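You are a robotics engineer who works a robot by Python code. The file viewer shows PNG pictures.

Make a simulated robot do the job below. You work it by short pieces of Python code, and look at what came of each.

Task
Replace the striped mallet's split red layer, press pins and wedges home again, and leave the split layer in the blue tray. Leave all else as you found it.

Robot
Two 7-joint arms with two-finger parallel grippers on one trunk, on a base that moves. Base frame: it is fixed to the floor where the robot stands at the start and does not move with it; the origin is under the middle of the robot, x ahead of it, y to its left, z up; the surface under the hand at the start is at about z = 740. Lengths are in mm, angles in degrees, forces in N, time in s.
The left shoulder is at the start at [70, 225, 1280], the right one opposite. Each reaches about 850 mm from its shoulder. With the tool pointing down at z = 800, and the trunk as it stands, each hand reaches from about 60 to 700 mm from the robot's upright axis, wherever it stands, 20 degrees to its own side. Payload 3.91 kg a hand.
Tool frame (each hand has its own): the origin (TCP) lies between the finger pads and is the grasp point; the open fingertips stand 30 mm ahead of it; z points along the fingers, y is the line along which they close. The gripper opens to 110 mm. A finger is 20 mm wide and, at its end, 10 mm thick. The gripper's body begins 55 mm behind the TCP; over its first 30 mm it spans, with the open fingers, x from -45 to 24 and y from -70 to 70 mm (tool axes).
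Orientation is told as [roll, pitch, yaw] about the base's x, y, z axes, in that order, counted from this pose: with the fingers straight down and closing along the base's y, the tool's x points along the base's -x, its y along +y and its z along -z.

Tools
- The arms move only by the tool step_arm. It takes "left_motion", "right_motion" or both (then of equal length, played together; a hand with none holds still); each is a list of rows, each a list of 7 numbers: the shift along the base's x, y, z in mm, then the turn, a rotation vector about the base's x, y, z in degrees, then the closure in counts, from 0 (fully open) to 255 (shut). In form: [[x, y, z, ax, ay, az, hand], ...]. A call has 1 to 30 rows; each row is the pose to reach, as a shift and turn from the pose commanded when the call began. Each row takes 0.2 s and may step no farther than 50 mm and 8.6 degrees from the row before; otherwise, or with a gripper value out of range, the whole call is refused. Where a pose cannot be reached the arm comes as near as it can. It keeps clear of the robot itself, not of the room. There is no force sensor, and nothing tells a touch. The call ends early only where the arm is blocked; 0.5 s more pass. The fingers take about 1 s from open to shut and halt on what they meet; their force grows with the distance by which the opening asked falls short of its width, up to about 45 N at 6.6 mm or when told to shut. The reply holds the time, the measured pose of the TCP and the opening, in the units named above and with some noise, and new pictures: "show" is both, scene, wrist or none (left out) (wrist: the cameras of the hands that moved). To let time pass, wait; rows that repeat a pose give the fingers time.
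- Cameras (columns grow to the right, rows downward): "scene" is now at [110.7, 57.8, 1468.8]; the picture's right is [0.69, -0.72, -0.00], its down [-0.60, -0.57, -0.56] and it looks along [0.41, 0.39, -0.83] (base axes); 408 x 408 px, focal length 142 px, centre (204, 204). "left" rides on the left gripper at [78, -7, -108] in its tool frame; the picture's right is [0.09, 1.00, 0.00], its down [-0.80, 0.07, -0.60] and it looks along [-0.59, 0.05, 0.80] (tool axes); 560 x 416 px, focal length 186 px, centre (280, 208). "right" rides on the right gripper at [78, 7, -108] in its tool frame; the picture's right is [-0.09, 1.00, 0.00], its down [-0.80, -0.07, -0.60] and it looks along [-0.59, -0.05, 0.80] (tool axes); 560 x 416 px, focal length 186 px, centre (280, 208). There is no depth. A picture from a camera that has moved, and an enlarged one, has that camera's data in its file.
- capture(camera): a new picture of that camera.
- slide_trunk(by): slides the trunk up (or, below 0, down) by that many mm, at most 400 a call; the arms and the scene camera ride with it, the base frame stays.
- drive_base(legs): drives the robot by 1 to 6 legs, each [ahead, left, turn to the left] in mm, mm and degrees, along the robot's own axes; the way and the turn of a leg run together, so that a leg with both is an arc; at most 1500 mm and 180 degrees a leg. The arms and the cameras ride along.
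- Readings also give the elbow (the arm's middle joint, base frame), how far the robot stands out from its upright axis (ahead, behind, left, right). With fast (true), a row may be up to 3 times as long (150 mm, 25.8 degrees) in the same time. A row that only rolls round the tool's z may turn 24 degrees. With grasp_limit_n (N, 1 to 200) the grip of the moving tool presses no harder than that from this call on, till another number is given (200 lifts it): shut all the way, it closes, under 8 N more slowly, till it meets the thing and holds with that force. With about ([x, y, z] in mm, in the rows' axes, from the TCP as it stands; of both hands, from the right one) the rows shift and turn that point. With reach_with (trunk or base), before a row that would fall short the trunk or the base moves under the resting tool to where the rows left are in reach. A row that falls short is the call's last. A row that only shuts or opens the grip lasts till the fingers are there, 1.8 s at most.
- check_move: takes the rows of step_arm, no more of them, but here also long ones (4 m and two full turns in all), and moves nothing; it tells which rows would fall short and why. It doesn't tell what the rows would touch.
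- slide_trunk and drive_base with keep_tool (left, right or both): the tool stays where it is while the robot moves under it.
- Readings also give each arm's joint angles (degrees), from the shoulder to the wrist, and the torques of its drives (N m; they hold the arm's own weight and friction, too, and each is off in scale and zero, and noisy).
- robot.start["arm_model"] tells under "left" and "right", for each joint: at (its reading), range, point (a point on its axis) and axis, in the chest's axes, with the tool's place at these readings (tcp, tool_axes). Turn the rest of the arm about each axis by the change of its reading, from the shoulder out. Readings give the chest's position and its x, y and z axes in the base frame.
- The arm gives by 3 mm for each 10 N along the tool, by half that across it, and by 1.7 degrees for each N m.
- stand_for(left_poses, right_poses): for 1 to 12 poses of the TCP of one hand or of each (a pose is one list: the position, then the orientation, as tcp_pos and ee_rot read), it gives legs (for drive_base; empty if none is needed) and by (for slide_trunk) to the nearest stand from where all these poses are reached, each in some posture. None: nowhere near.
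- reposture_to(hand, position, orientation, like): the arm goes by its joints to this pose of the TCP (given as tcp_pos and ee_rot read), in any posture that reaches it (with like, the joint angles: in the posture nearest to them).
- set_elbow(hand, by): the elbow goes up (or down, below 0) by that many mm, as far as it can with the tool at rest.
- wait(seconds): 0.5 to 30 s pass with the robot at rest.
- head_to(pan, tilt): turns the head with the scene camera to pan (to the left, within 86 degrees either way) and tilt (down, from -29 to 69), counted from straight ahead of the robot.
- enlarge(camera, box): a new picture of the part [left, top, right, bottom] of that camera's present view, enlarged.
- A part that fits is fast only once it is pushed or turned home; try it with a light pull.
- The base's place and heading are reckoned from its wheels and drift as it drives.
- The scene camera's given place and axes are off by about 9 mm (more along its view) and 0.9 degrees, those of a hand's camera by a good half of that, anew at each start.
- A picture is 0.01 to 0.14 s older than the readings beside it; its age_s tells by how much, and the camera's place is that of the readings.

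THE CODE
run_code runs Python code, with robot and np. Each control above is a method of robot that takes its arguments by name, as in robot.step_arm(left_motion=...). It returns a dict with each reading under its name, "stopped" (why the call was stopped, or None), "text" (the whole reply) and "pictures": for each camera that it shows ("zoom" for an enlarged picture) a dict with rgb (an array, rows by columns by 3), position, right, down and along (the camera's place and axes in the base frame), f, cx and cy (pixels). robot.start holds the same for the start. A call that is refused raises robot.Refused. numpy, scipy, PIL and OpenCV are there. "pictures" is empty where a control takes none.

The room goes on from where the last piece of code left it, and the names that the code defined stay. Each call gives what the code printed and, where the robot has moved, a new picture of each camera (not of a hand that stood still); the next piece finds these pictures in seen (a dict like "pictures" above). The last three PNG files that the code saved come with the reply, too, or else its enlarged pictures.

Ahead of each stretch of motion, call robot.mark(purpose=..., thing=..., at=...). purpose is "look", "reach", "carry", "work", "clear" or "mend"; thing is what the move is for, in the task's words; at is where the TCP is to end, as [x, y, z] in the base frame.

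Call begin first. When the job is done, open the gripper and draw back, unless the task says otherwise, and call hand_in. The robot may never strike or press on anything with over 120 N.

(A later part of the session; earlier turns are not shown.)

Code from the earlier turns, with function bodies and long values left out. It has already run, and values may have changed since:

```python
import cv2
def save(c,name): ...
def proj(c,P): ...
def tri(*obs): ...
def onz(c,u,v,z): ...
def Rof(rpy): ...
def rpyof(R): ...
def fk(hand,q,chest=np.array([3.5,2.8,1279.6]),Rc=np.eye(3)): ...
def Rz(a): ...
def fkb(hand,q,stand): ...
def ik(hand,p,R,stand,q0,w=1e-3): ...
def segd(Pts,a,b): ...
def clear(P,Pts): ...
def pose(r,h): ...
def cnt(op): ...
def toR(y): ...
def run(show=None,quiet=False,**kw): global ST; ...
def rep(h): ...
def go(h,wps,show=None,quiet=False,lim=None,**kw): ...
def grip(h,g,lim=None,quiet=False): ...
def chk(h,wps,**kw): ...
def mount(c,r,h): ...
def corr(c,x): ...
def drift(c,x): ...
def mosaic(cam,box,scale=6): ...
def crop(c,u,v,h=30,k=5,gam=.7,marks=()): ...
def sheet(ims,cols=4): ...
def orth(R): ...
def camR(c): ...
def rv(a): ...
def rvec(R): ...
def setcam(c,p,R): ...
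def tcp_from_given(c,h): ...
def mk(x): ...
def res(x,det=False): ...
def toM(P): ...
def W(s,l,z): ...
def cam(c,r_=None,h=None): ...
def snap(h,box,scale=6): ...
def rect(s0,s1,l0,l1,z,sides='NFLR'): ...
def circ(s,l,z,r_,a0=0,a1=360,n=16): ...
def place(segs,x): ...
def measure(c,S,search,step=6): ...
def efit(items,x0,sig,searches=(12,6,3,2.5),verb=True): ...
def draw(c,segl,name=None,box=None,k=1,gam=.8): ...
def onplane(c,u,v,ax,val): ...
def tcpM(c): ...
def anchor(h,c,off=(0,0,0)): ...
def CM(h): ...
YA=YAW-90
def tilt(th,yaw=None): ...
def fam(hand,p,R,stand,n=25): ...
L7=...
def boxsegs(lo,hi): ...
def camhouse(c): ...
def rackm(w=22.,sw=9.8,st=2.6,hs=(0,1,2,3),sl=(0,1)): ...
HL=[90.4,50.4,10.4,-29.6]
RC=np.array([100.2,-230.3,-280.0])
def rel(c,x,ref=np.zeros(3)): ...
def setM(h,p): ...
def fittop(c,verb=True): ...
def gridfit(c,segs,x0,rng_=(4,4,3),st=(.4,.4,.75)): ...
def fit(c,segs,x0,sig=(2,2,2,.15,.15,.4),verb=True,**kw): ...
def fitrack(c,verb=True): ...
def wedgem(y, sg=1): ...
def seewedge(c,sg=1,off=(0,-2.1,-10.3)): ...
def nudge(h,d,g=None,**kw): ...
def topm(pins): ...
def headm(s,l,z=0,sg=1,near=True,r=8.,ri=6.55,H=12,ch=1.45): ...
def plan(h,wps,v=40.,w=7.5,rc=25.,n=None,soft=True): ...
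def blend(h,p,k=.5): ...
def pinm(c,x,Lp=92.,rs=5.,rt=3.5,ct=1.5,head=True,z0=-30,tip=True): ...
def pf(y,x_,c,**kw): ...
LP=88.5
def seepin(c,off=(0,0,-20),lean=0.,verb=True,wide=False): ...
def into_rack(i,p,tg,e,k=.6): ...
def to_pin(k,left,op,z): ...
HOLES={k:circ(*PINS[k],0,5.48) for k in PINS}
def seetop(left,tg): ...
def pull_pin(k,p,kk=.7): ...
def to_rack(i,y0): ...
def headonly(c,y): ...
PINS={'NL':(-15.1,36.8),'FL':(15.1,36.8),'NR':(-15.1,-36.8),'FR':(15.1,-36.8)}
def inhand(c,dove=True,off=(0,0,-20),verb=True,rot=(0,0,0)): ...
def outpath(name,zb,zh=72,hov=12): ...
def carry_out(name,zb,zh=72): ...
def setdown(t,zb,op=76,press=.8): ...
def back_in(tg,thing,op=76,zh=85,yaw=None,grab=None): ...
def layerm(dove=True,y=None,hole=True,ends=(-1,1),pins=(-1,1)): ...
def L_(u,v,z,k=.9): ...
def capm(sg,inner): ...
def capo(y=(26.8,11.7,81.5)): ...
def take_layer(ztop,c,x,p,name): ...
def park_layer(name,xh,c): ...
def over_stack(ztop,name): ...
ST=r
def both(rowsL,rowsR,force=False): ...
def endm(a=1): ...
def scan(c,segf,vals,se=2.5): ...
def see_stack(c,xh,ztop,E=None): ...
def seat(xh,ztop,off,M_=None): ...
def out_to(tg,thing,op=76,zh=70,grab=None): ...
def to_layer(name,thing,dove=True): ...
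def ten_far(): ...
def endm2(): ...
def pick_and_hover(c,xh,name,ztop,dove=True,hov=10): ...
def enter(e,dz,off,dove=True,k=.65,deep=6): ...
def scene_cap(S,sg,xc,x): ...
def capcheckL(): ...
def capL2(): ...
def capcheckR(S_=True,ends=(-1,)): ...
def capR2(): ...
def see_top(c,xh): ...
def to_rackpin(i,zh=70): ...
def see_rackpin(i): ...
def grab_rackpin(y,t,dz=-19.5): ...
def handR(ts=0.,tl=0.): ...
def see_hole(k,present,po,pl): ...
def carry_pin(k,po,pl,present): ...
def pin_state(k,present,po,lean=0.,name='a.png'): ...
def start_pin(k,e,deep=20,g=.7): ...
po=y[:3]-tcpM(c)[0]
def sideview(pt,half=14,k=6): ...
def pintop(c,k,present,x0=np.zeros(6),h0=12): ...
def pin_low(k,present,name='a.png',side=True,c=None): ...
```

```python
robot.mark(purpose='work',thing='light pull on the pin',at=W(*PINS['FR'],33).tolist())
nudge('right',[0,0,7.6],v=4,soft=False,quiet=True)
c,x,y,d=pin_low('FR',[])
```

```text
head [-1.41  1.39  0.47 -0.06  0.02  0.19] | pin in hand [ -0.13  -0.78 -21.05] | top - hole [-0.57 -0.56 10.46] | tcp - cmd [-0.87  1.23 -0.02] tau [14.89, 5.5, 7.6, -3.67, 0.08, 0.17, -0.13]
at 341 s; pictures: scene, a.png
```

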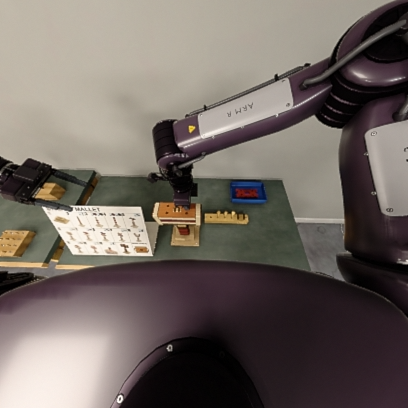

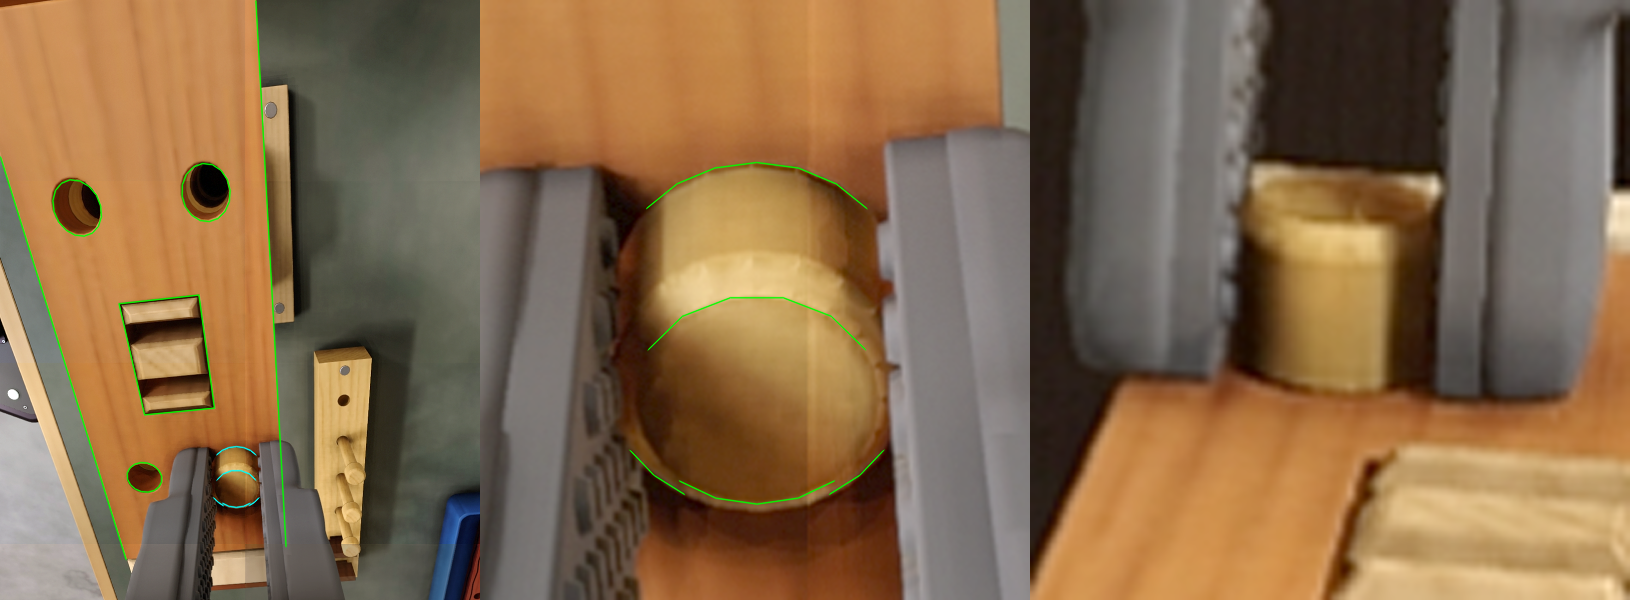

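```python
def left_heights(cl,ks,holes,x0=np.zeros(6),name=None,ten=True,extra=[],k=2.2):
    M_=rect(-29,29,-70,70,0,'NFL')+(rect(-10.39,10.39,-15.39,15.39,0,'NFR') if ten else [])+sum([HOLES[j] for j in holes],[])+extra
    x=fit(cl,M_,x0,sig=(3,3,3,.15,.15,.3),rng_=(4,4,4))
    cp=toM(cl['position']);SS=[]
    for j in ks:
        hole=x[:3]+rv(x[3:])@[*PINS[j],0]
        def pm(y):
            a=np.degrees(np.arctan2(cp[1]-hole[1],cp[0]-hole[0]))
            S=circ(0,0,0,6.55,a+135,a+225,5)+circ(0,0,0,6.55,a-45,a+45,5)+circ(0,0,-1.45,8,a-35,a+35,4)
            return place(S,np.r_[hole[0]+y[0],hole[1],hole[2]+y[1],0,0,0])
        G=[(0,b) for b in np.arange(9,18,.25)];g=G[np.argmax(scan(cl,pm,G))]
        y=efit([(cl,pm)],g,[.4,1.5],searches=(2.5,2),verb=False);print(j,'top',y);SS.append(pm(y))
    U=proj(cl,place(M_,x)).reshape(-1,2);b=[max(0,int(U[:,0].min())-30),max(0,int(U[:,1].min())-20),int(U[:,0].max())+30,int(U[:,1].max())+70]
    return draw(cl,[place(M_,x)]+SS,name,box=b,k=k)[::-1,::-1]
cl=snap('left',[235,130,335,200])
a=left_heights(cl,['FR'],['NL','FL','NR'],k=4.5);save(a,'a.png')
b=left_heights(L7,['NL','FL'],[],ten=False,k=2);save(b,'b.png')
```

```text
fit [-0.89  2.74  1.18 -0.43  0.09  0.09] n 117 inl 0.76 med 0.30
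FR top [-0.07 11.64]
fit [-0.74  2.25  0.61 -0.01  0.15 -0.  ] n 84 inl 0.94 med 0.06
NL top [ 0.23 13.53]
FL top [ 0.   13.52]
at 341 s; pictures: a.png, b.png
```

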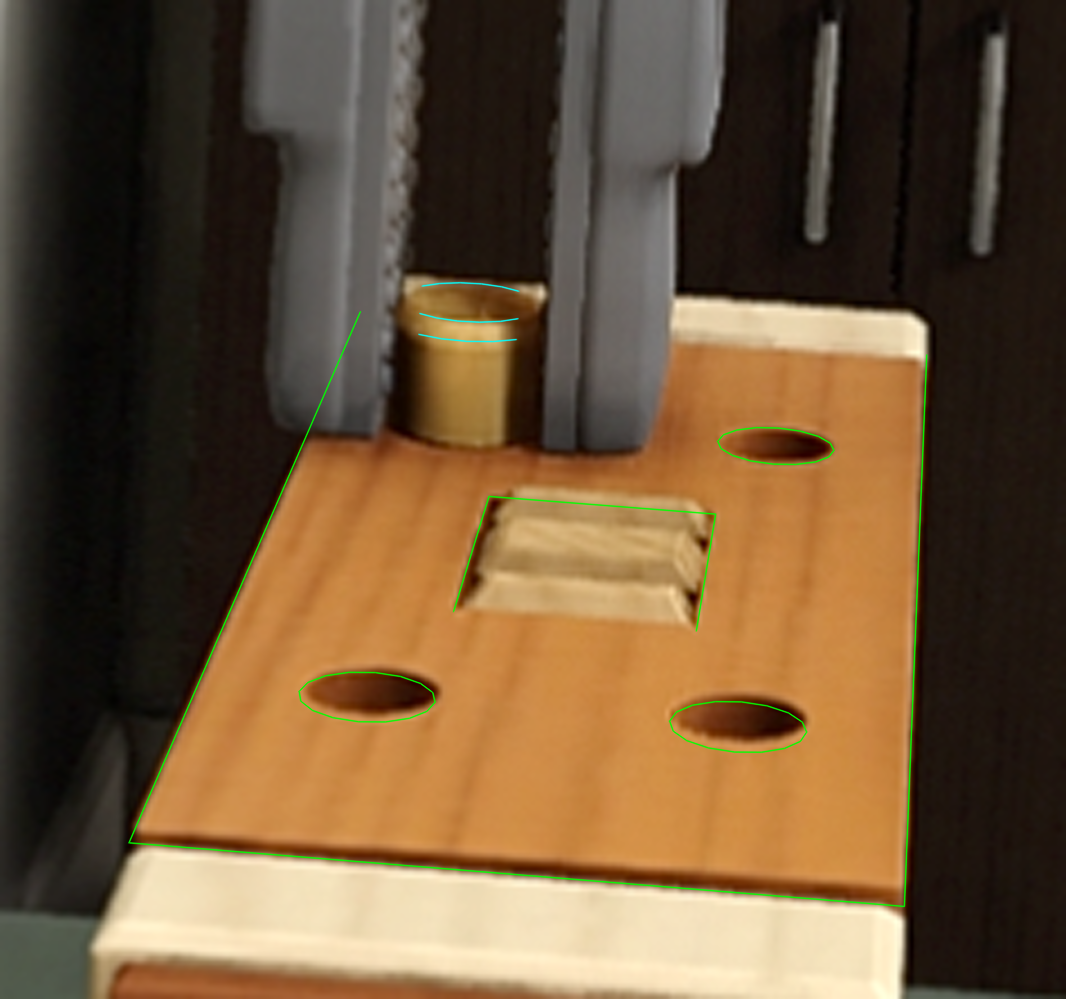

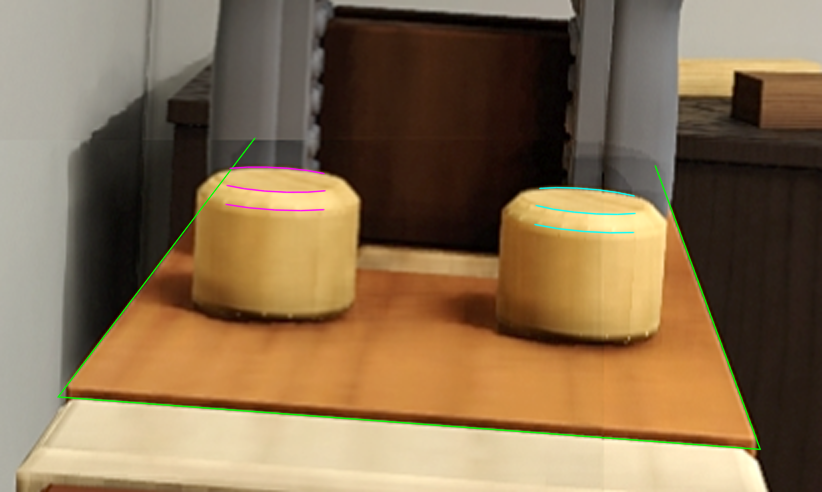

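```python
def marks(cl,x,j,top,zs,kk):
    hole=x[:3]+rv(x[3:])@[*PINS[j],0];cp=toM(cl['position']);a=np.degrees(np.arctan2(cp[1]-hole[1],cp[0]-hole[0]))
    SS=[place(circ(0,0,top,6.55,a-20,a+20,2)+circ(0,0,top,6.55,a+160,a+200,2),np.r_[hole,0,0,0])]+[place(circ(0,0,top-z,8,a-12+25*(i-1),a+12+25*(i-1),2),np.r_[hole,0,0,0]) for i,z in enumerate(zs)]
    u=proj(cl,place([[hole+[0,0,6]]],np.zeros(6)))[0,0].astype(int);h=int(330/kk)
    return draw(cl,SS,box=[u[0]-h,u[1]-h,u[0]+h,u[1]+h],k=kk,gam=.6)[::-1,::-1]
a=marks(cl,np.array([-0.89,2.74,1.18,-0.43,0.09,0.09]),'FR',11.64,(11,12,13),11)
b=marks(L7,np.array([-0.74,2.25,0.61,-0.01,0.15,0]),'FL',13.52,(11,12,13),5)
h=min(a.shape[0],b.shape[0]);save(np.hstack([a[:h],b[:h]]),'a.png')
```

```text
at 341 s; pictures: a.png
```

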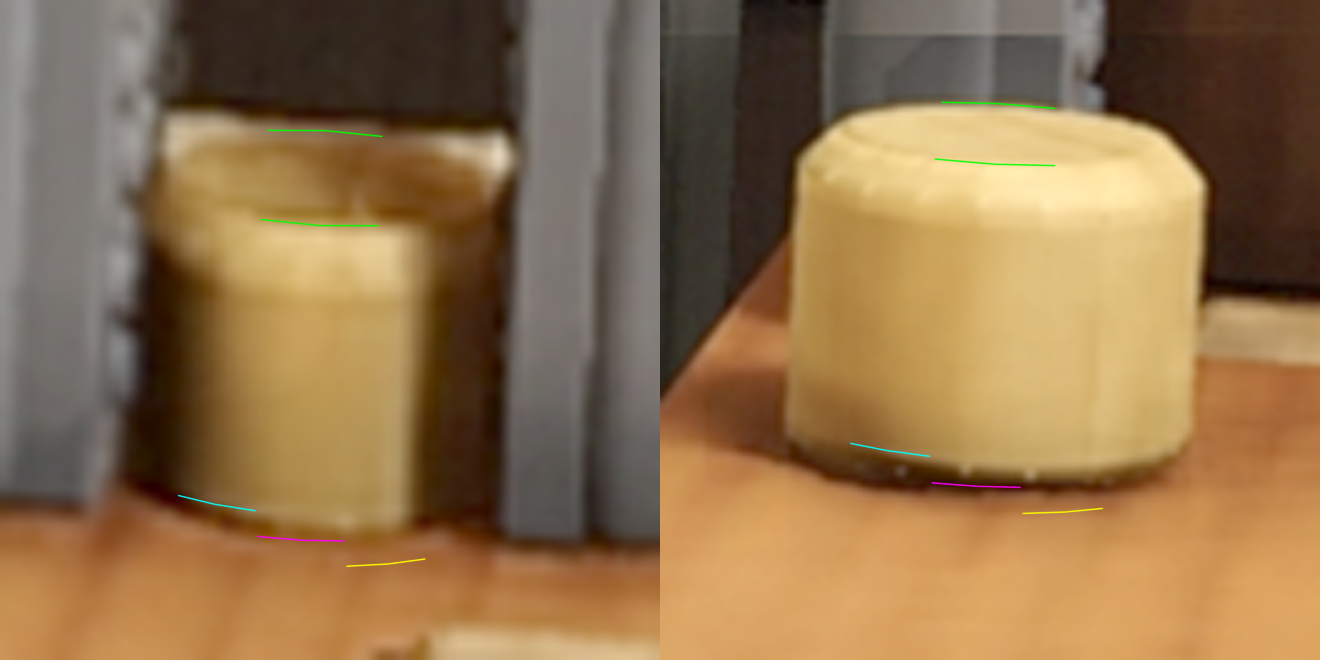

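```python
d0=d.copy()
nudge('right',[0,0,1.5],n=1,quiet=True)
c,x,y,d=pin_low('FR',[],name='b.png')
def leave(thing,op=20.5,back=-1.8):
    q=CM('right');robot.mark(purpose='clear',thing=thing,at=W(q[0],q[1],70).tolist())
    run(right=[[0,0,back,0,0,0,255.],[0,0,back,0,0,0,cnt(op)]],quiet=True)
if abs(d[2]-d0[2])<.6:
    leave('pin',op=26);c,x,y,t=to_rackpin(1)
```

```text
head [-1.24 -0.11  0.87 -0.43 -0.07 -0.27] | pin in hand [ -0.14  -0.64 -20.87] | top - hole [-0.38 -0.61 11.  ] | tcp - cmd [-0.78 -0.58 -0.5 ] tau [16.16, 6.54, 8.17, -4.4, -0.27, 0.18, -0.2]
right t 346.9 pos [513.7 118.2 863. ] rot [-0.1, 0.4, -73.6] err [ 0.42 -0.84 -0.14] open 32.1 
   q [87.4, 15.7, -127.1, 83.9, -51.8, 1.2, -109.4] tau [18.28, 1.19, 6.8, -1.08, 0.12, 0.14, -0.14] chest [44.5, 63.8, 1329.5]
fit [  99.52 -229.68 -279.72    0.19   -0.02   -0.03] n 173 inl 0.82 med 0.25
fit [  99.99 -180.44 -216.36    1.46   -0.14] n 63 inl 0.98 med 0.21
pin top - tcp [ -0.19   0.26 -28.65] lean [ 1.46 -0.14] over hole [ 0.47 -1.16 63.35]
at 347 s; pictures: scene, right, b.png, a.png
```

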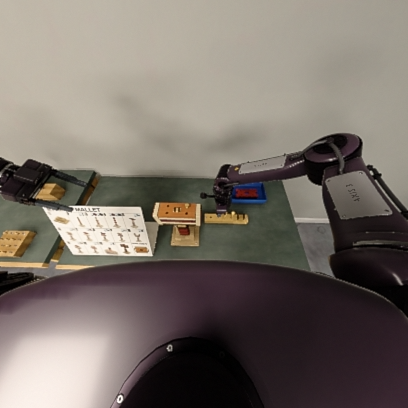

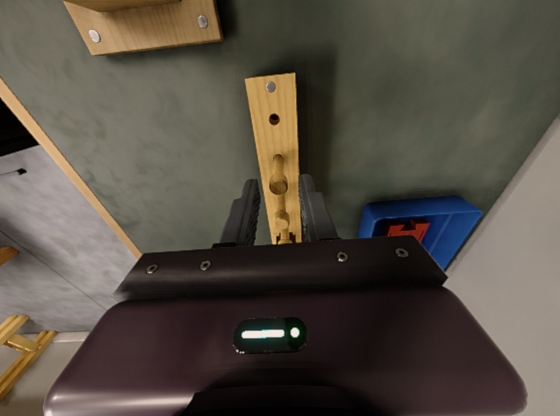

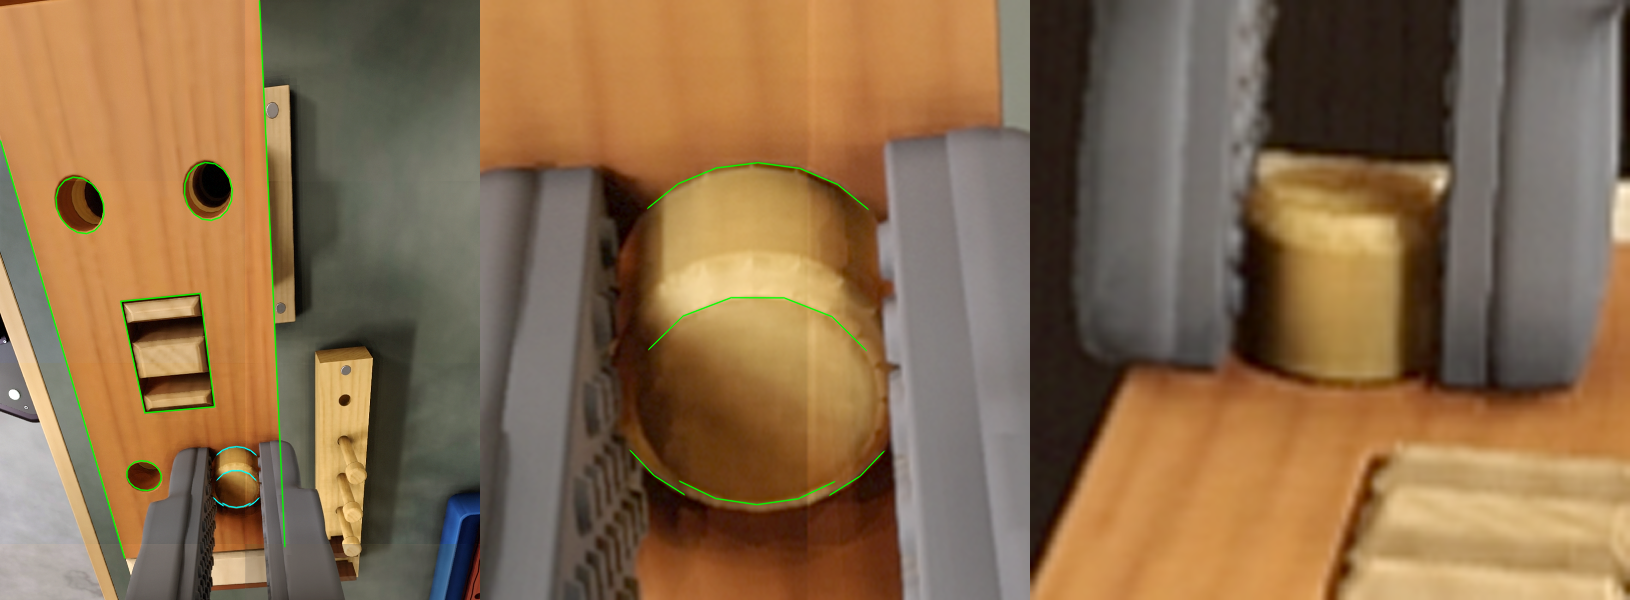

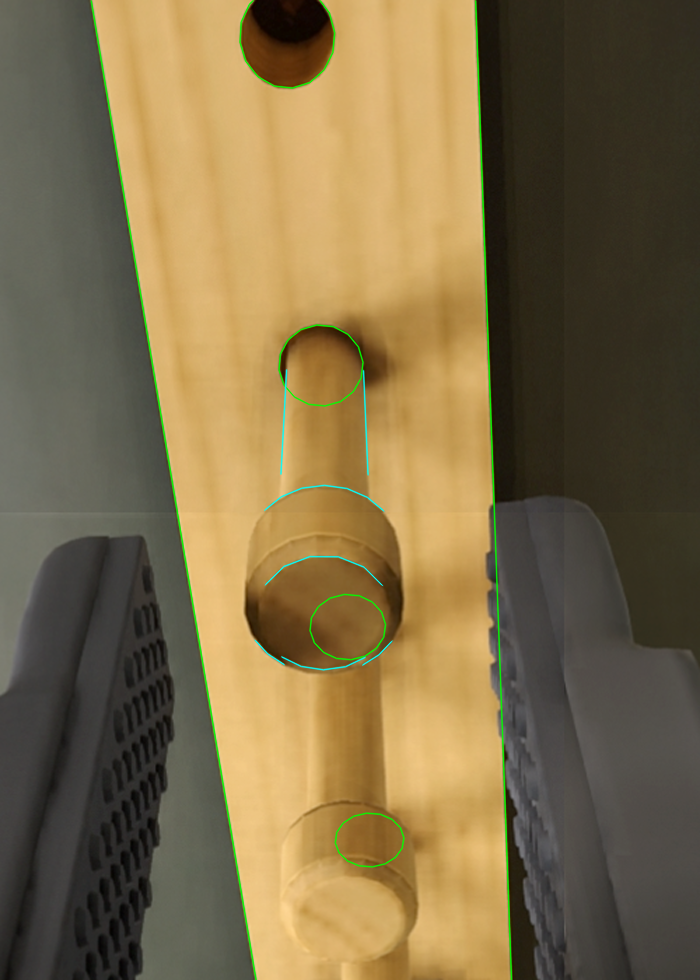

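```python
def left_heights2(cl,ks,name='b.png',k=4.5,ten=True):
    holes=[j for j in PINS if j not in ks]
    M_=rect(-29,29,-70,70,0,'NF')+rect(-29,29,-70,69.,0.3,'L')+rect(-25,25,-70.5,70,0,'R')[:1]*(len(ks)<2)+sum([HOLES[j] for j in holes],[])
    x=fit(cl,M_,np.array([-0.9,1.5,0.8,-0.2,0.05,0.05]),sig=(3,3,3,.15,.15,.3),rng_=(3,3,3))
    cp=toM(cl['position']);SS=[];ims=[]
    for j in ks:
        hole=x[:3]+rv(x[3:])@[*PINS[j],0]
        def pm(y):
            a=np.degrees(np.arctan2(cp[1]-hole[1],cp[0]-hole[0]))
            S=circ(0,0,0,6.55,a+135,a+225,5)+circ(0,0,0,6.55,a-45,a+45,5)+circ(0,0,-1.45,8,a-35,a+35,4)
            return place(S,np.r_[hole[0]+y[0],hole[1],hole[2]+y[1],0,0,0])
        G=[(0,b) for b in np.arange(9,18,.25)];g=G[np.argmax(scan(cl,pm,G))]
        y=efit([(cl,pm)],g,[.4,1.5],searches=(2.5,2),verb=False);print(j,'top',y);SS.append(pm(y))
    U=proj(cl,place(M_,x)).reshape(-1,2);b=[max(0,int(U[:,0].min())-10),max(0,int(U[:,1].min())-10),int(U[:,0].max())+10,int(U[:,1].max())+60]
    a=draw(cl,[place(M_,x)]+SS,box=b,k=k)[::-1,::-1];b_=draw(cl,[],box=b,k=k)[::-1,::-1]
    save(np.hstack([a,b_]),name)
cl=snap('left',[235,130,335,200]);left_heights2(cl,['FR'],name='a.png',k=4)
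```

```text
fit [-0.22  4.75  1.08 -0.39  0.09 -0.34] n 106 inl 0.81 med 0.18
FR top [ 0.05 12.59]
at 347 s; pictures: a.png
```

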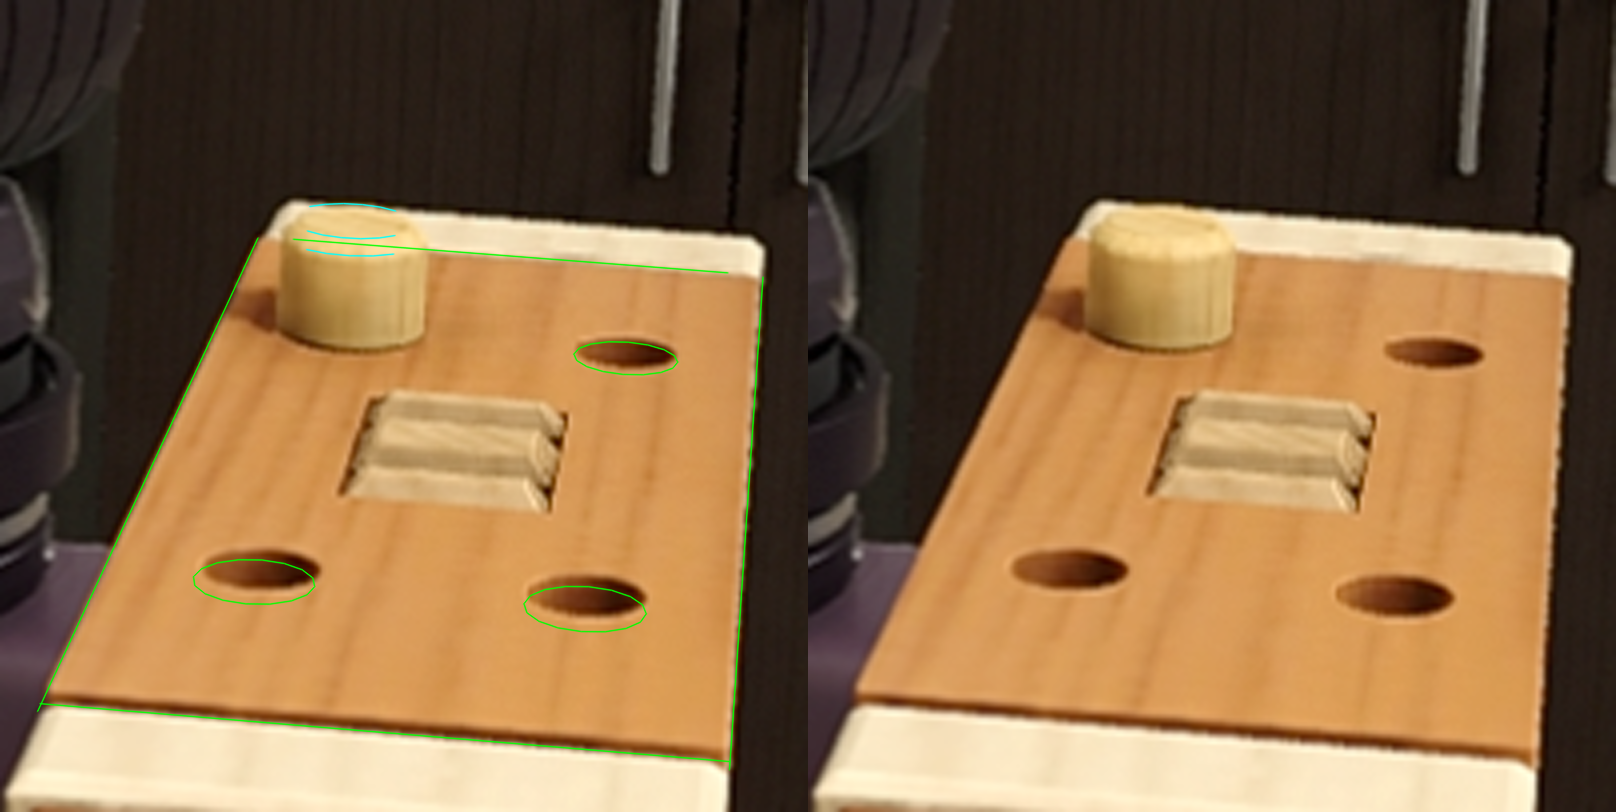

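```python
po,pl=grab_rackpin(y,t,dz=-21.8)
if ST['right_opening']>13 and -23.2<po[2]<-20.3: c,x,y,e=carry_pin('NR',po,pl,['FR'])
```

```text
right t 348.7 pos [513.8 117.7 856.6] rot [-0.1, 0.0, -73.5] err [ 0.61 -1.17  0.6 ] open 14.3 
   q [86.6, 15.1, -127.4, 82.7, -51.4, 1.2, -109.8] tau [18.01, 1.04, 6.75, -1.38, 0.1, 0.13, -0.15] chest [44.6, 63.8, 1329.5]
fit [  99.58 -181.21 -216.05    1.1    -0.16] n 59 inl 0.95 med 0.24
pin top - tcp [ -0.19  -0.35 -22.38] lean [ 1.1  -0.16] (array([  99.77, -180.86, -193.68]), array([ -0.14,   0.  , -90.07]))
right t 352.9 pos [ 360.7  220.9 1171.7] rot [-0.1, -0.8, -73.6] err [-1.   -2.58  0.7 ] open 14.3 
   q [127.0, 4.0, -102.7, 107.5, -69.4, 32.2, -73.9] tau [12.79, 6.64, 6.73, -4.71, 0.1, 0.08, -0.21] chest [41.9, 63.9, 1326.2]
fit [-0.45 -1.6  -0.84 -0.12 -0.02 -0.32] n 301 inl 0.76 med 0.35
fit [-17.21 -39.5   99.38   0.07  -0.09] n 82 inl 0.93 med 0.18
pin top [ -0.17  -0.47 -22.14] lean [ 0.07 -0.09] tip [  -0.03   -0.35 -110.64]
tip - hole [-1.32 -1.07 11.65] hand (array([-17.04, -39.04, 121.52]), array([ -0.1 ,  -0.8 , -90.11]))
at 353 s; pictures: scene, right, a.png
```

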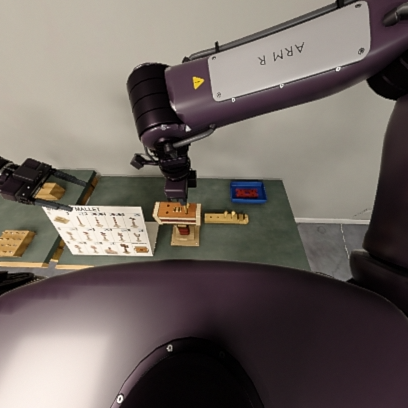

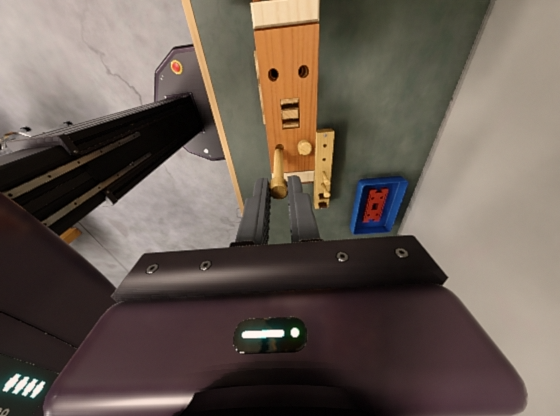

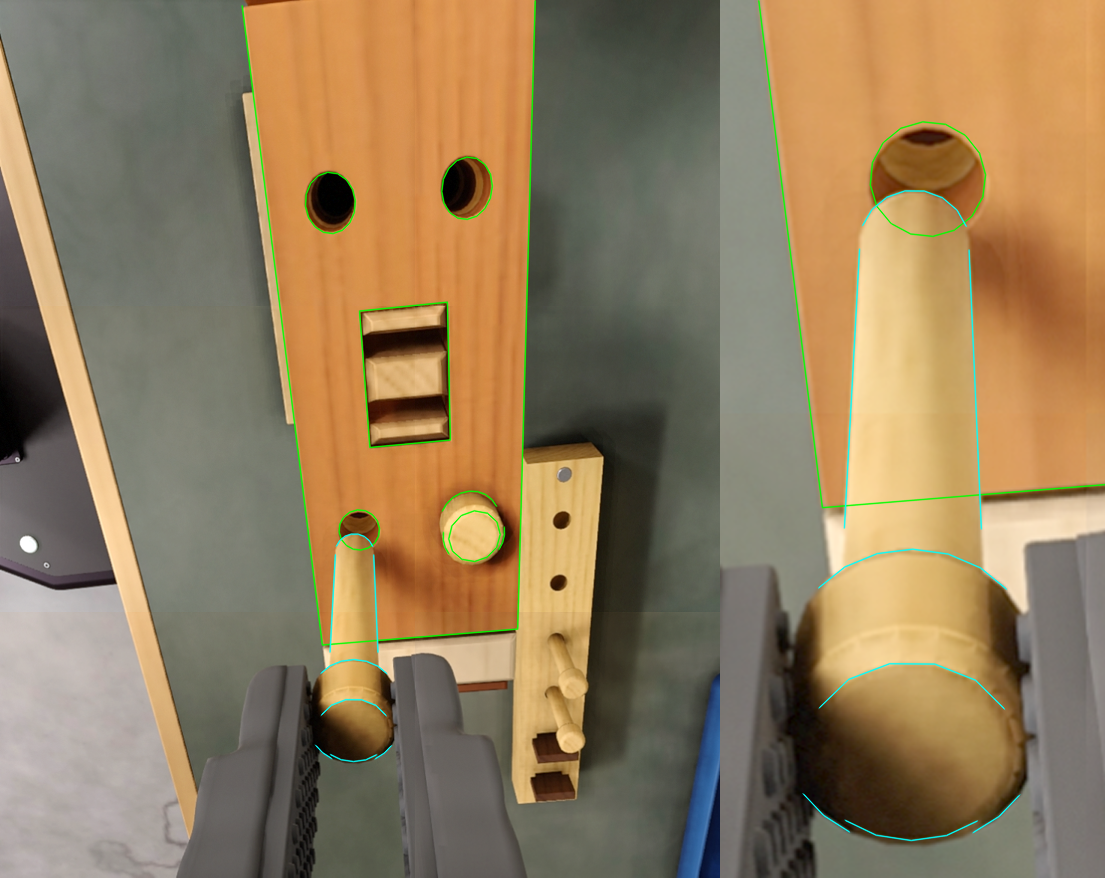

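```python
po=y[:3]-tcpM(c)[0]
start_pin('NR',e,deep=18)
c,x,y,d=pin_state('NR',['FR'],po)
```

```text
right t 355.0 pos [ 362.8  225.  1141.1] rot [-0.1, -0.9, -73.6] err [ 0.43  0.54 -0.25] open 14.3 
   q [123.7, 2.5, -105.1, 107.3, -67.5, 28.3, -73.1] tau [13.06, 5.46, 7.17, -4.83, 0.31, 0.01, -0.18] chest [42.0, 63.8, 1326.2]
head [ 0.25  0.52 -0.55 -0.17  0.01 -0.55] | pin in hand [ -0.14  -0.32 -21.83] lean [ 0.29 -0.12] | top - hole [ 0.3   0.05 69.8 ] | tcp - cmd [-0.17  0.23 -0.02] tau [13.06, 5.46, 7.17, -4.83, 0.31, 0.01, -0.18]
at 355 s; pictures: scene, right, a.png
```

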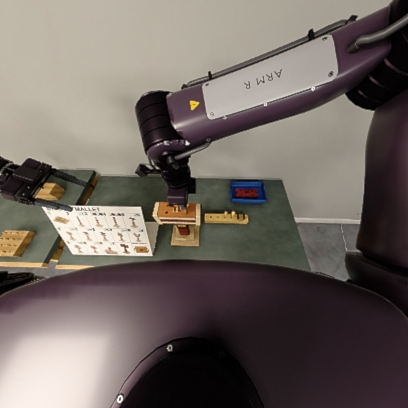

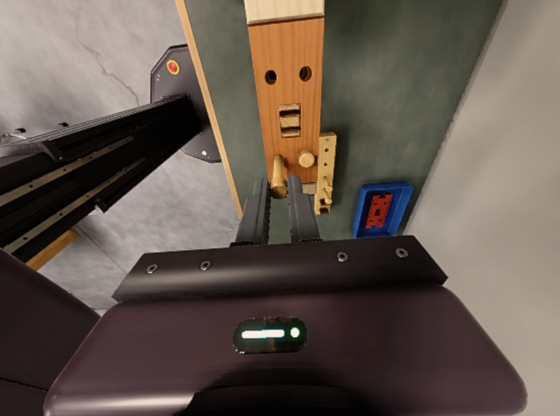

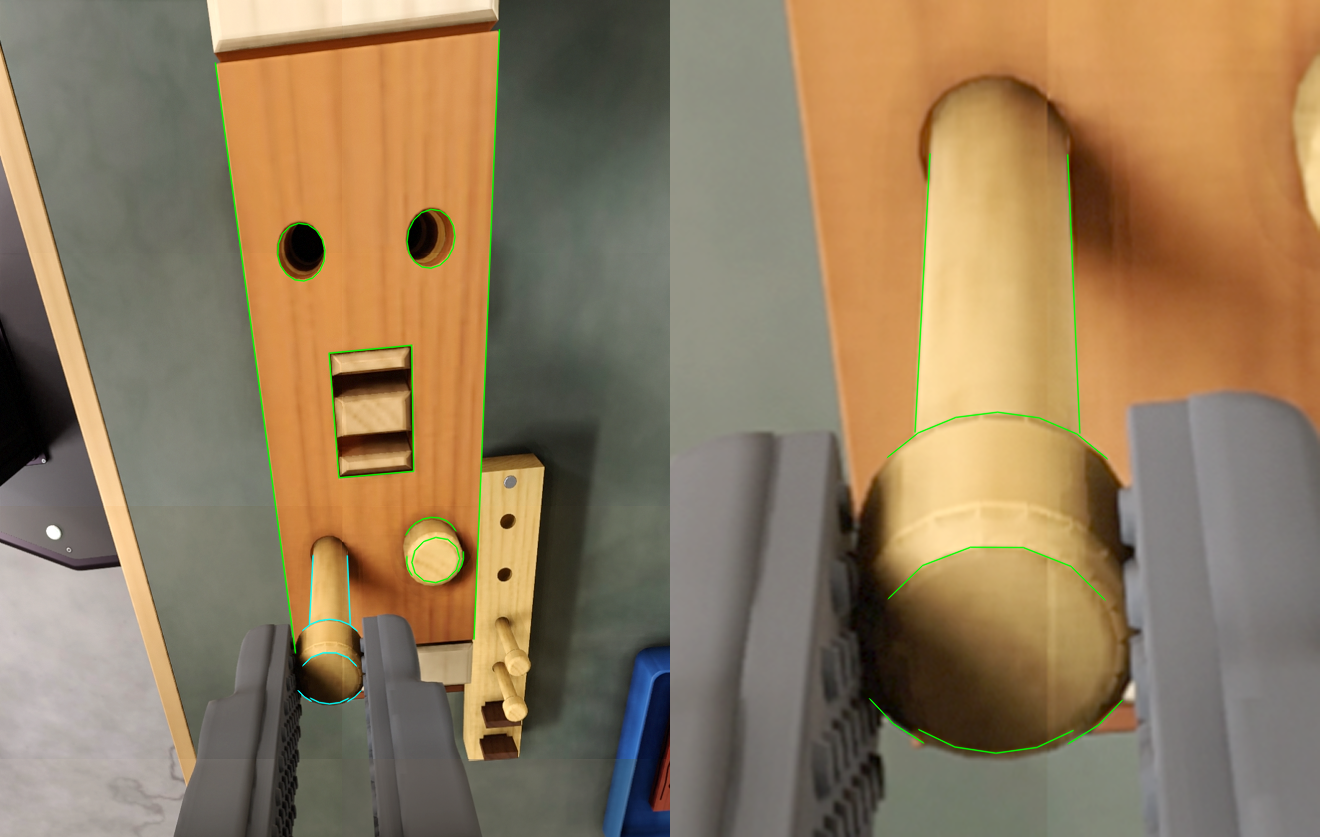

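```python
def press_pin(d,ds=(0,0),over=6.5,top=10.4):
    q=CM('right');D=d[2]-top
    go('right',[(W(q[0]+ds[0],q[1]+ds[1],q[2]-D+10),None,None),(W(q[0]+ds[0],q[1]+ds[1],q[2]-D-over),None,None)],v=[7,4],rc=1,soft=False,quiet=True)
press_pin(d,(-.4,-.3))
c,x,y,d=pin_low('NR',['FR'])
```

```text
head [-0.16 -0.25 -0.07  0.07 -0.1  -0.71] | pin in hand [ -0.1   -0.37 -21.92] | top - hole [ 0.02 -0.71 10.59] | tcp - cmd [-0.61 -0.9   7.06] tau [9.18, 2.54, 3.92, -2.95, 0.84, -0.39, -0.21]
at 358 s; pictures: scene, right, a.png
```

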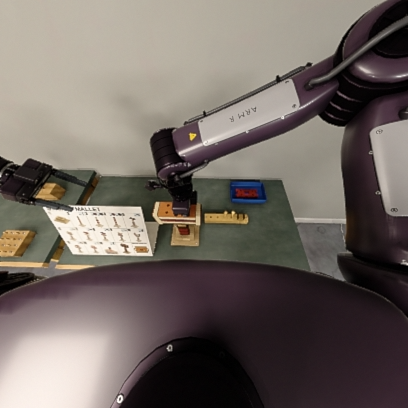

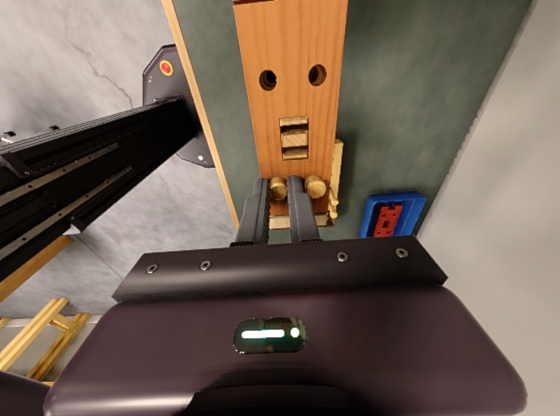

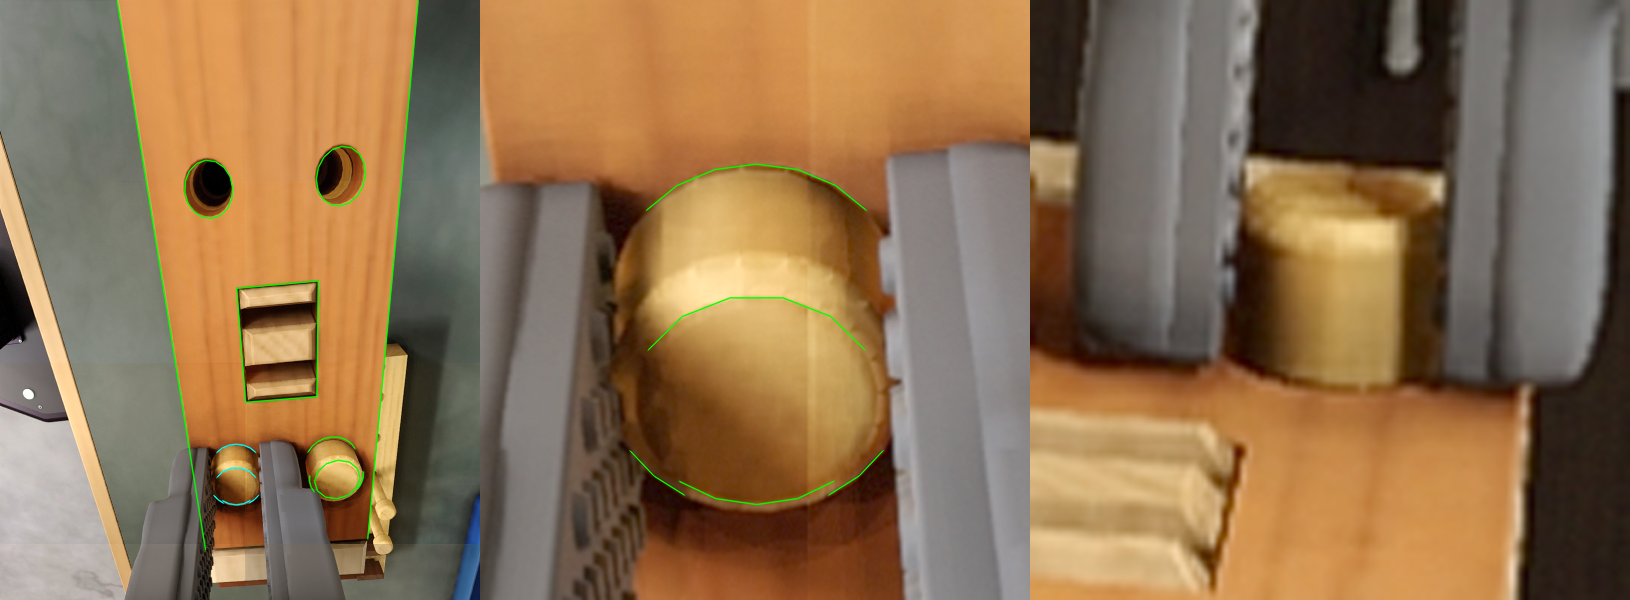

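```python
def pull_check(k,present,d0,up):
    robot.mark(purpose='work',thing='light pull on the pin',at=W(*PINS[k],34).tolist())
    nudge('right',[0,0,up],v=4,soft=False,quiet=True)
    c,x,y,d=pin_low(k,present,name='b.png');print('pin rose',d[2]-d0[2]);return d
d1=pull_check('NR',['FR'],d,8.6)
if abs(d1[2]-d[2])<.9:
    leave('pin',op=20.3)
    def to_rackpin(i,zh=70):
        q=CM('right');tg=np.array([RC[0],RC[1]+HL[i],-187.])
        wp=[(W(q[0],q[1],q[2]+14),None,None),(W(q[0],q[1],zh),None,None),(W(tg[0],min(tg[1],-150),zh),YA,cnt(32)),(W(tg[0],tg[1],-100),None,None),(W(*tg),None,None)]
        rows=plan('right',wp,v=[12,25,42,42,36],rc=[3,15,50,30])
        t_=robot.check_move(right_motion=rows)['text']
        if 'every row' not in t_: print(t_);raise RuntimeError
        robot.mark(purpose='reach',thing='pin in the rack',at=W(tg[0],tg[1],-194.5).tolist())
        run(right=rows)
        return see_rackpin(i)
    c,x,y,t=to_rackpin(2)
```

```text
head [-0.12  1.1   0.37 -0.36 -0.05 -0.41] | pin in hand [ -0.17  -0.35 -21.75] | top - hole [ 0.08 -0.63 10.9 ] | tcp - cmd [-0.25  0.43 -0.67] tau [15.0, 6.14, 8.17, -4.32, 0.01, 0.12, -0.19]
pin rose 0.30931707965277333
right t 363.5 pos [524.7  80.8 861.8] rot [0.0, 0.0, -73.5] err [ 0.07  0.11 -1.34] open 32.4 
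   q [88.6, 21.7, -128.2, 87.2, -51.0, 0.2, -113.0] tau [17.51, 1.44, 6.63, -1.1, 0.18, 0.05, -0.16] chest [44.9, 63.0, 1326.6]
fit [  98.79 -231.05 -280.33    0.17   -0.05   -0.03] n 202 inl 0.93 med 0.18
fit [  98.2  -221.92 -217.24    0.84   -0.01] n 58 inl 0.81 med 0.31
pin top - tcp [ -1.49  -1.54 -28.95] lean [ 0.84 -0.01] over hole [-0.59 -1.27 63.09]
at 364 s; pictures: scene, right, b.png, a.png
```

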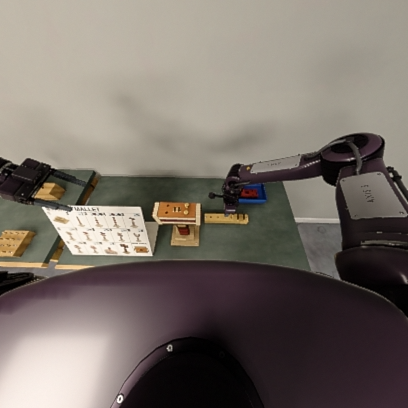

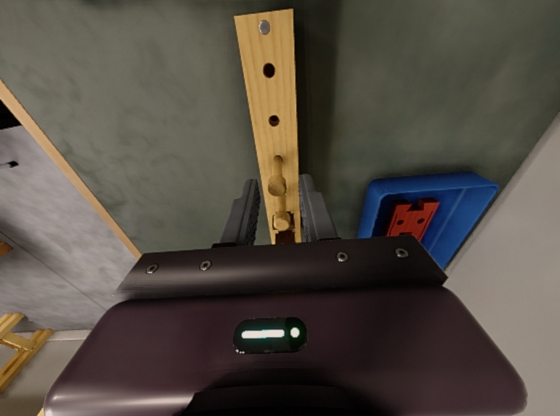

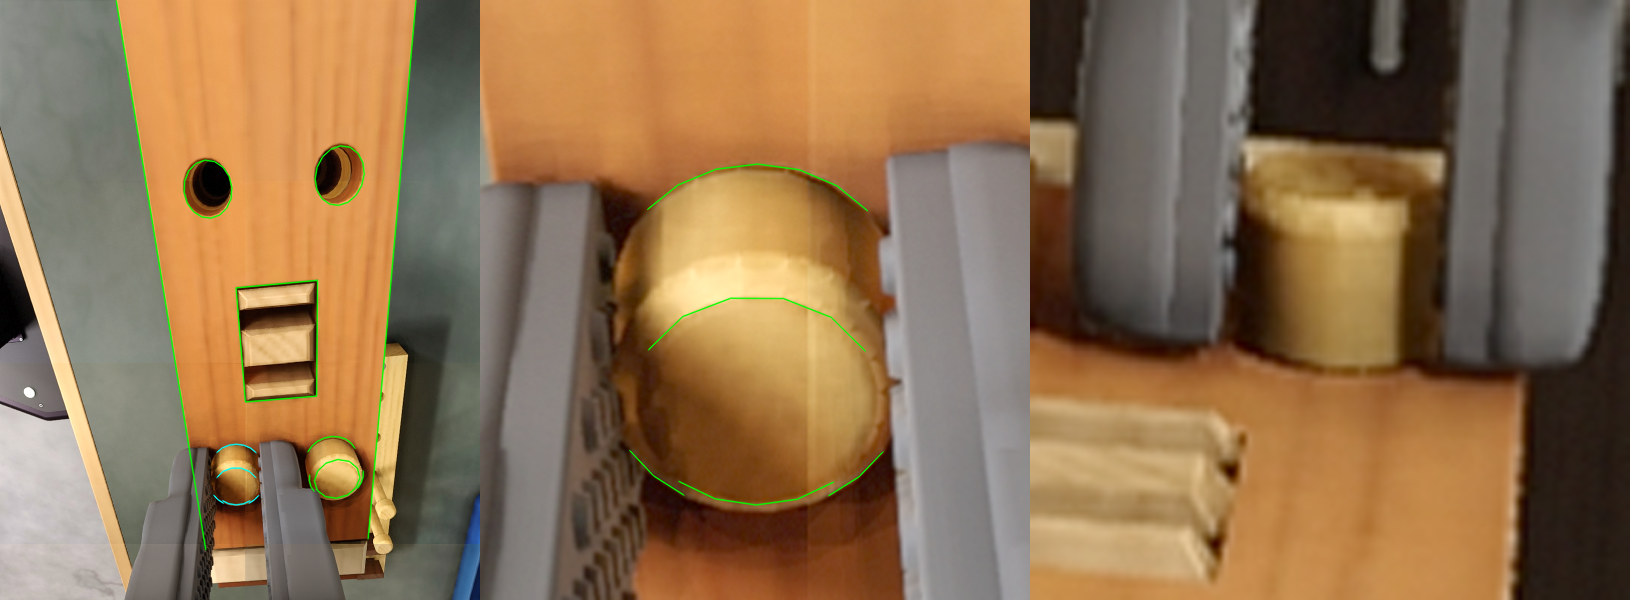

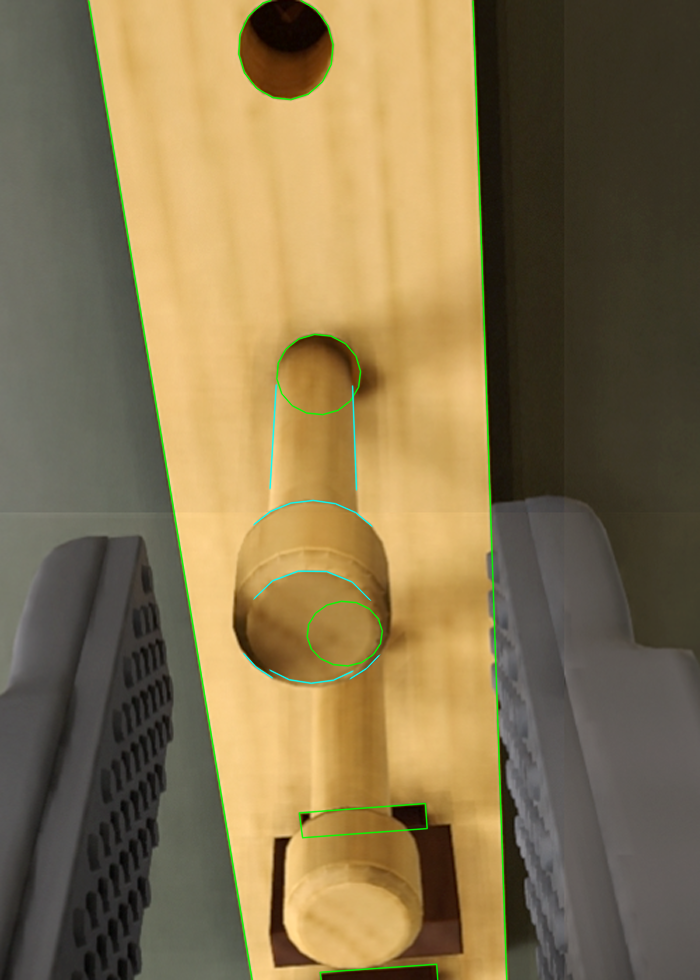

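```python
po,pl=grab_rackpin(y,t,dz=-22.)
if ST['right_opening']>13 and -23.4<po[2]<-20.8: c,x,y,e=carry_pin('FL',po,pl,['FR','NR'])
```

```text
right t 365.1 pos [524.9  79.8 856. ] rot [-0.1, -0.1, -73.4] err [1.1  0.68 0.33] open 14.4 
   q [85.1, 22.7, -124.8, 85.3, -53.1, -1.9, -115.6] tau [17.8, 1.31, 6.85, -0.91, 0.08, 0.13, -0.16] chest [44.9, 63.0, 1330.4]
fit [  99.26 -221.39 -216.96    1.06    0.44] n 61 inl 0.87 med 0.15
pin top - tcp [ -0.11  -0.24 -22.17] lean [1.06 0.44] (array([  99.37, -221.16, -194.79]), array([ -0.12,  -0.12, -89.97]))
right t 369.4 pos [ 371.1  303.7 1172.3] rot [-0.2, -0.7, -73.5] err [1.37 1.21 1.5 ] open 14.3 
   q [125.6, -10.9, -105.1, 86.4, -70.1, 36.4, -80.2] tau [13.65, 8.67, 6.47, -5.44, 0.15, 0.03, -0.19] chest [43.0, 64.3, 1326.5]
fit [ 0.48 -1.39 -0.59 -0.15 -0.   -0.01] n 205 inl 0.72 med 0.35
fit [15.93 37.24 99.75  0.02  0.08] n 81 inl 0.90 med 0.24
pin top [ -0.22  -0.16 -21.87] lean [0.02 0.08] tip [  -0.34   -0.13 -110.37]
tip - hole [ 0.23  1.85 11.93] hand (array([ 16.15,  37.4 , 121.62]), array([ -0.23,  -0.67, -90.  ]))
at 369 s; pictures: scene, right, a.png
```

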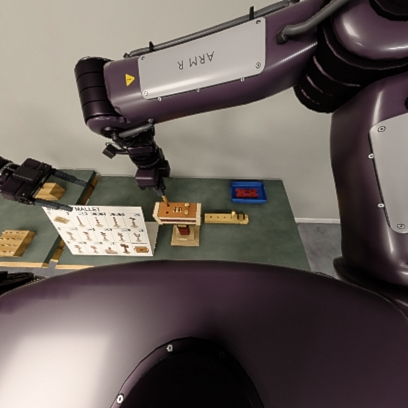

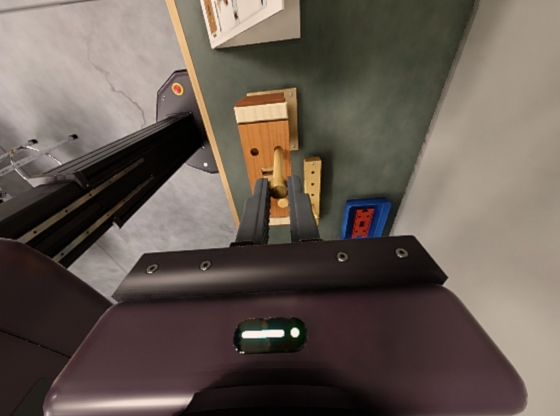

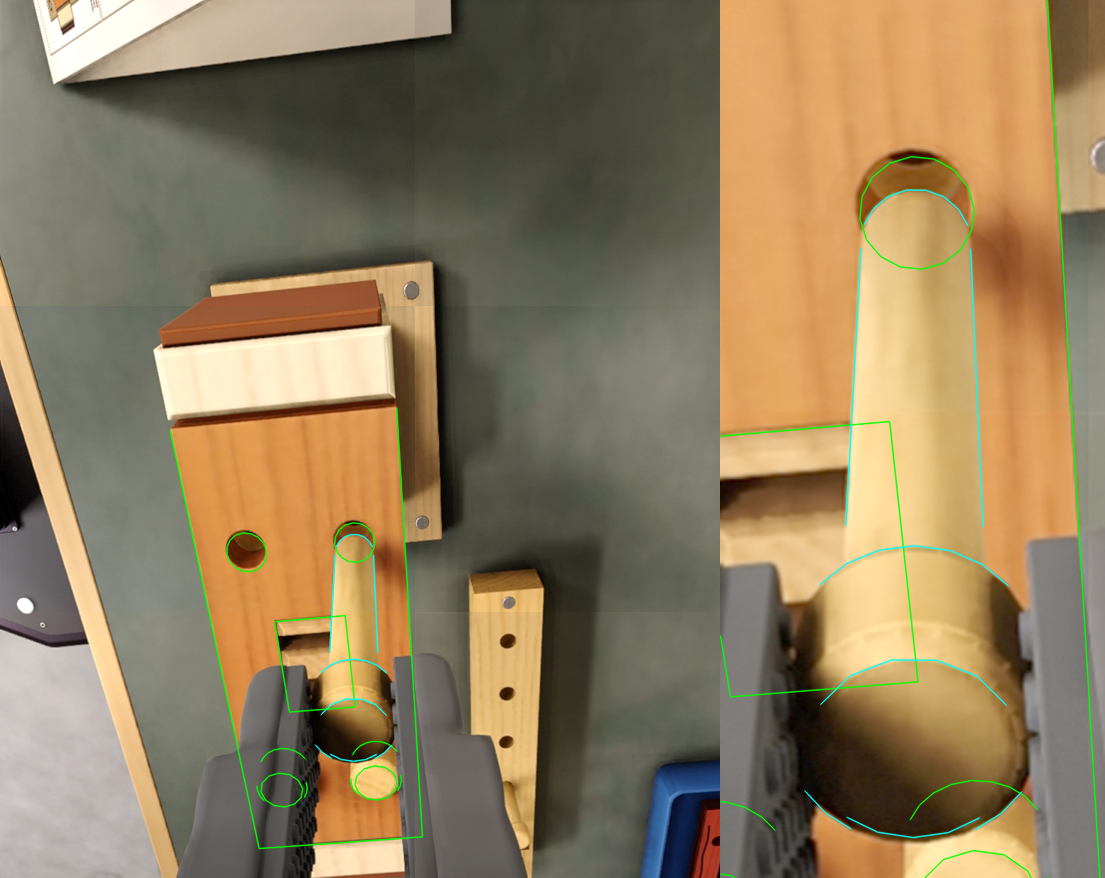

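```python
def leftmodel(k,present):
    M_=rect(-29,29,-5,70,0,'NFL')+[[(-9,15.39,0),(8,15.39,0)]]+circ(*PINS[k],0,5.45,10,170,8)
    j='NL' if k=='FL' else 'FL'
    return M_+(headm(*PINS[j]) if j in present else HOLES[j])
def see_holeL(k,present,po,pl):
    c=snap('right',[200,60,360,225]);t=tcpM(c)[0];M_=leftmodel(k,present)
    x=fit(c,M_,np.zeros(6),sig=(2,2,2,.1,.1,.3),rng_=(3,4,3))
    y,tip=seepin(c,off=po,lean=pl)
    hole=x[:3]+rv(x[3:])@[*PINS[k],0];e=tip-hole;print('tip - hole',e,'hand',tcpM(c))
    u=proj(c,place([[tip]],np.zeros(6)))[0,0].astype(int)
    draw(c,[place(M_,x),pinm(c,y,Lp=LP)],'a.png',box=[u[0]-280,u[1]-220,u[0]+280,u[1]+200],k=2.2)
    return c,x,y,e
c,x,y,e=see_holeL('FL',['FR','NR'],y[:3]-tcpM(c)[0],y[3])
```

```text
fit [ 0.4  -1.04 -1.01  0.07  0.01 -0.05] n 152 inl 0.88 med 0.11
fit [ 15.94  37.42 100.05  -0.05   0.08] n 81 inl 0.94 med 0.21
pin top [ -0.21   0.02 -21.57] lean [-0.05  0.08] tip [  -0.33   -0.07 -110.07]
tip - hole [ 0.29  1.58 12.52] hand (array([ 16.15,  37.4 , 121.62]), array([ -0.23,  -0.67, -90.  ]))
at 369 s; pictures: a.png
```

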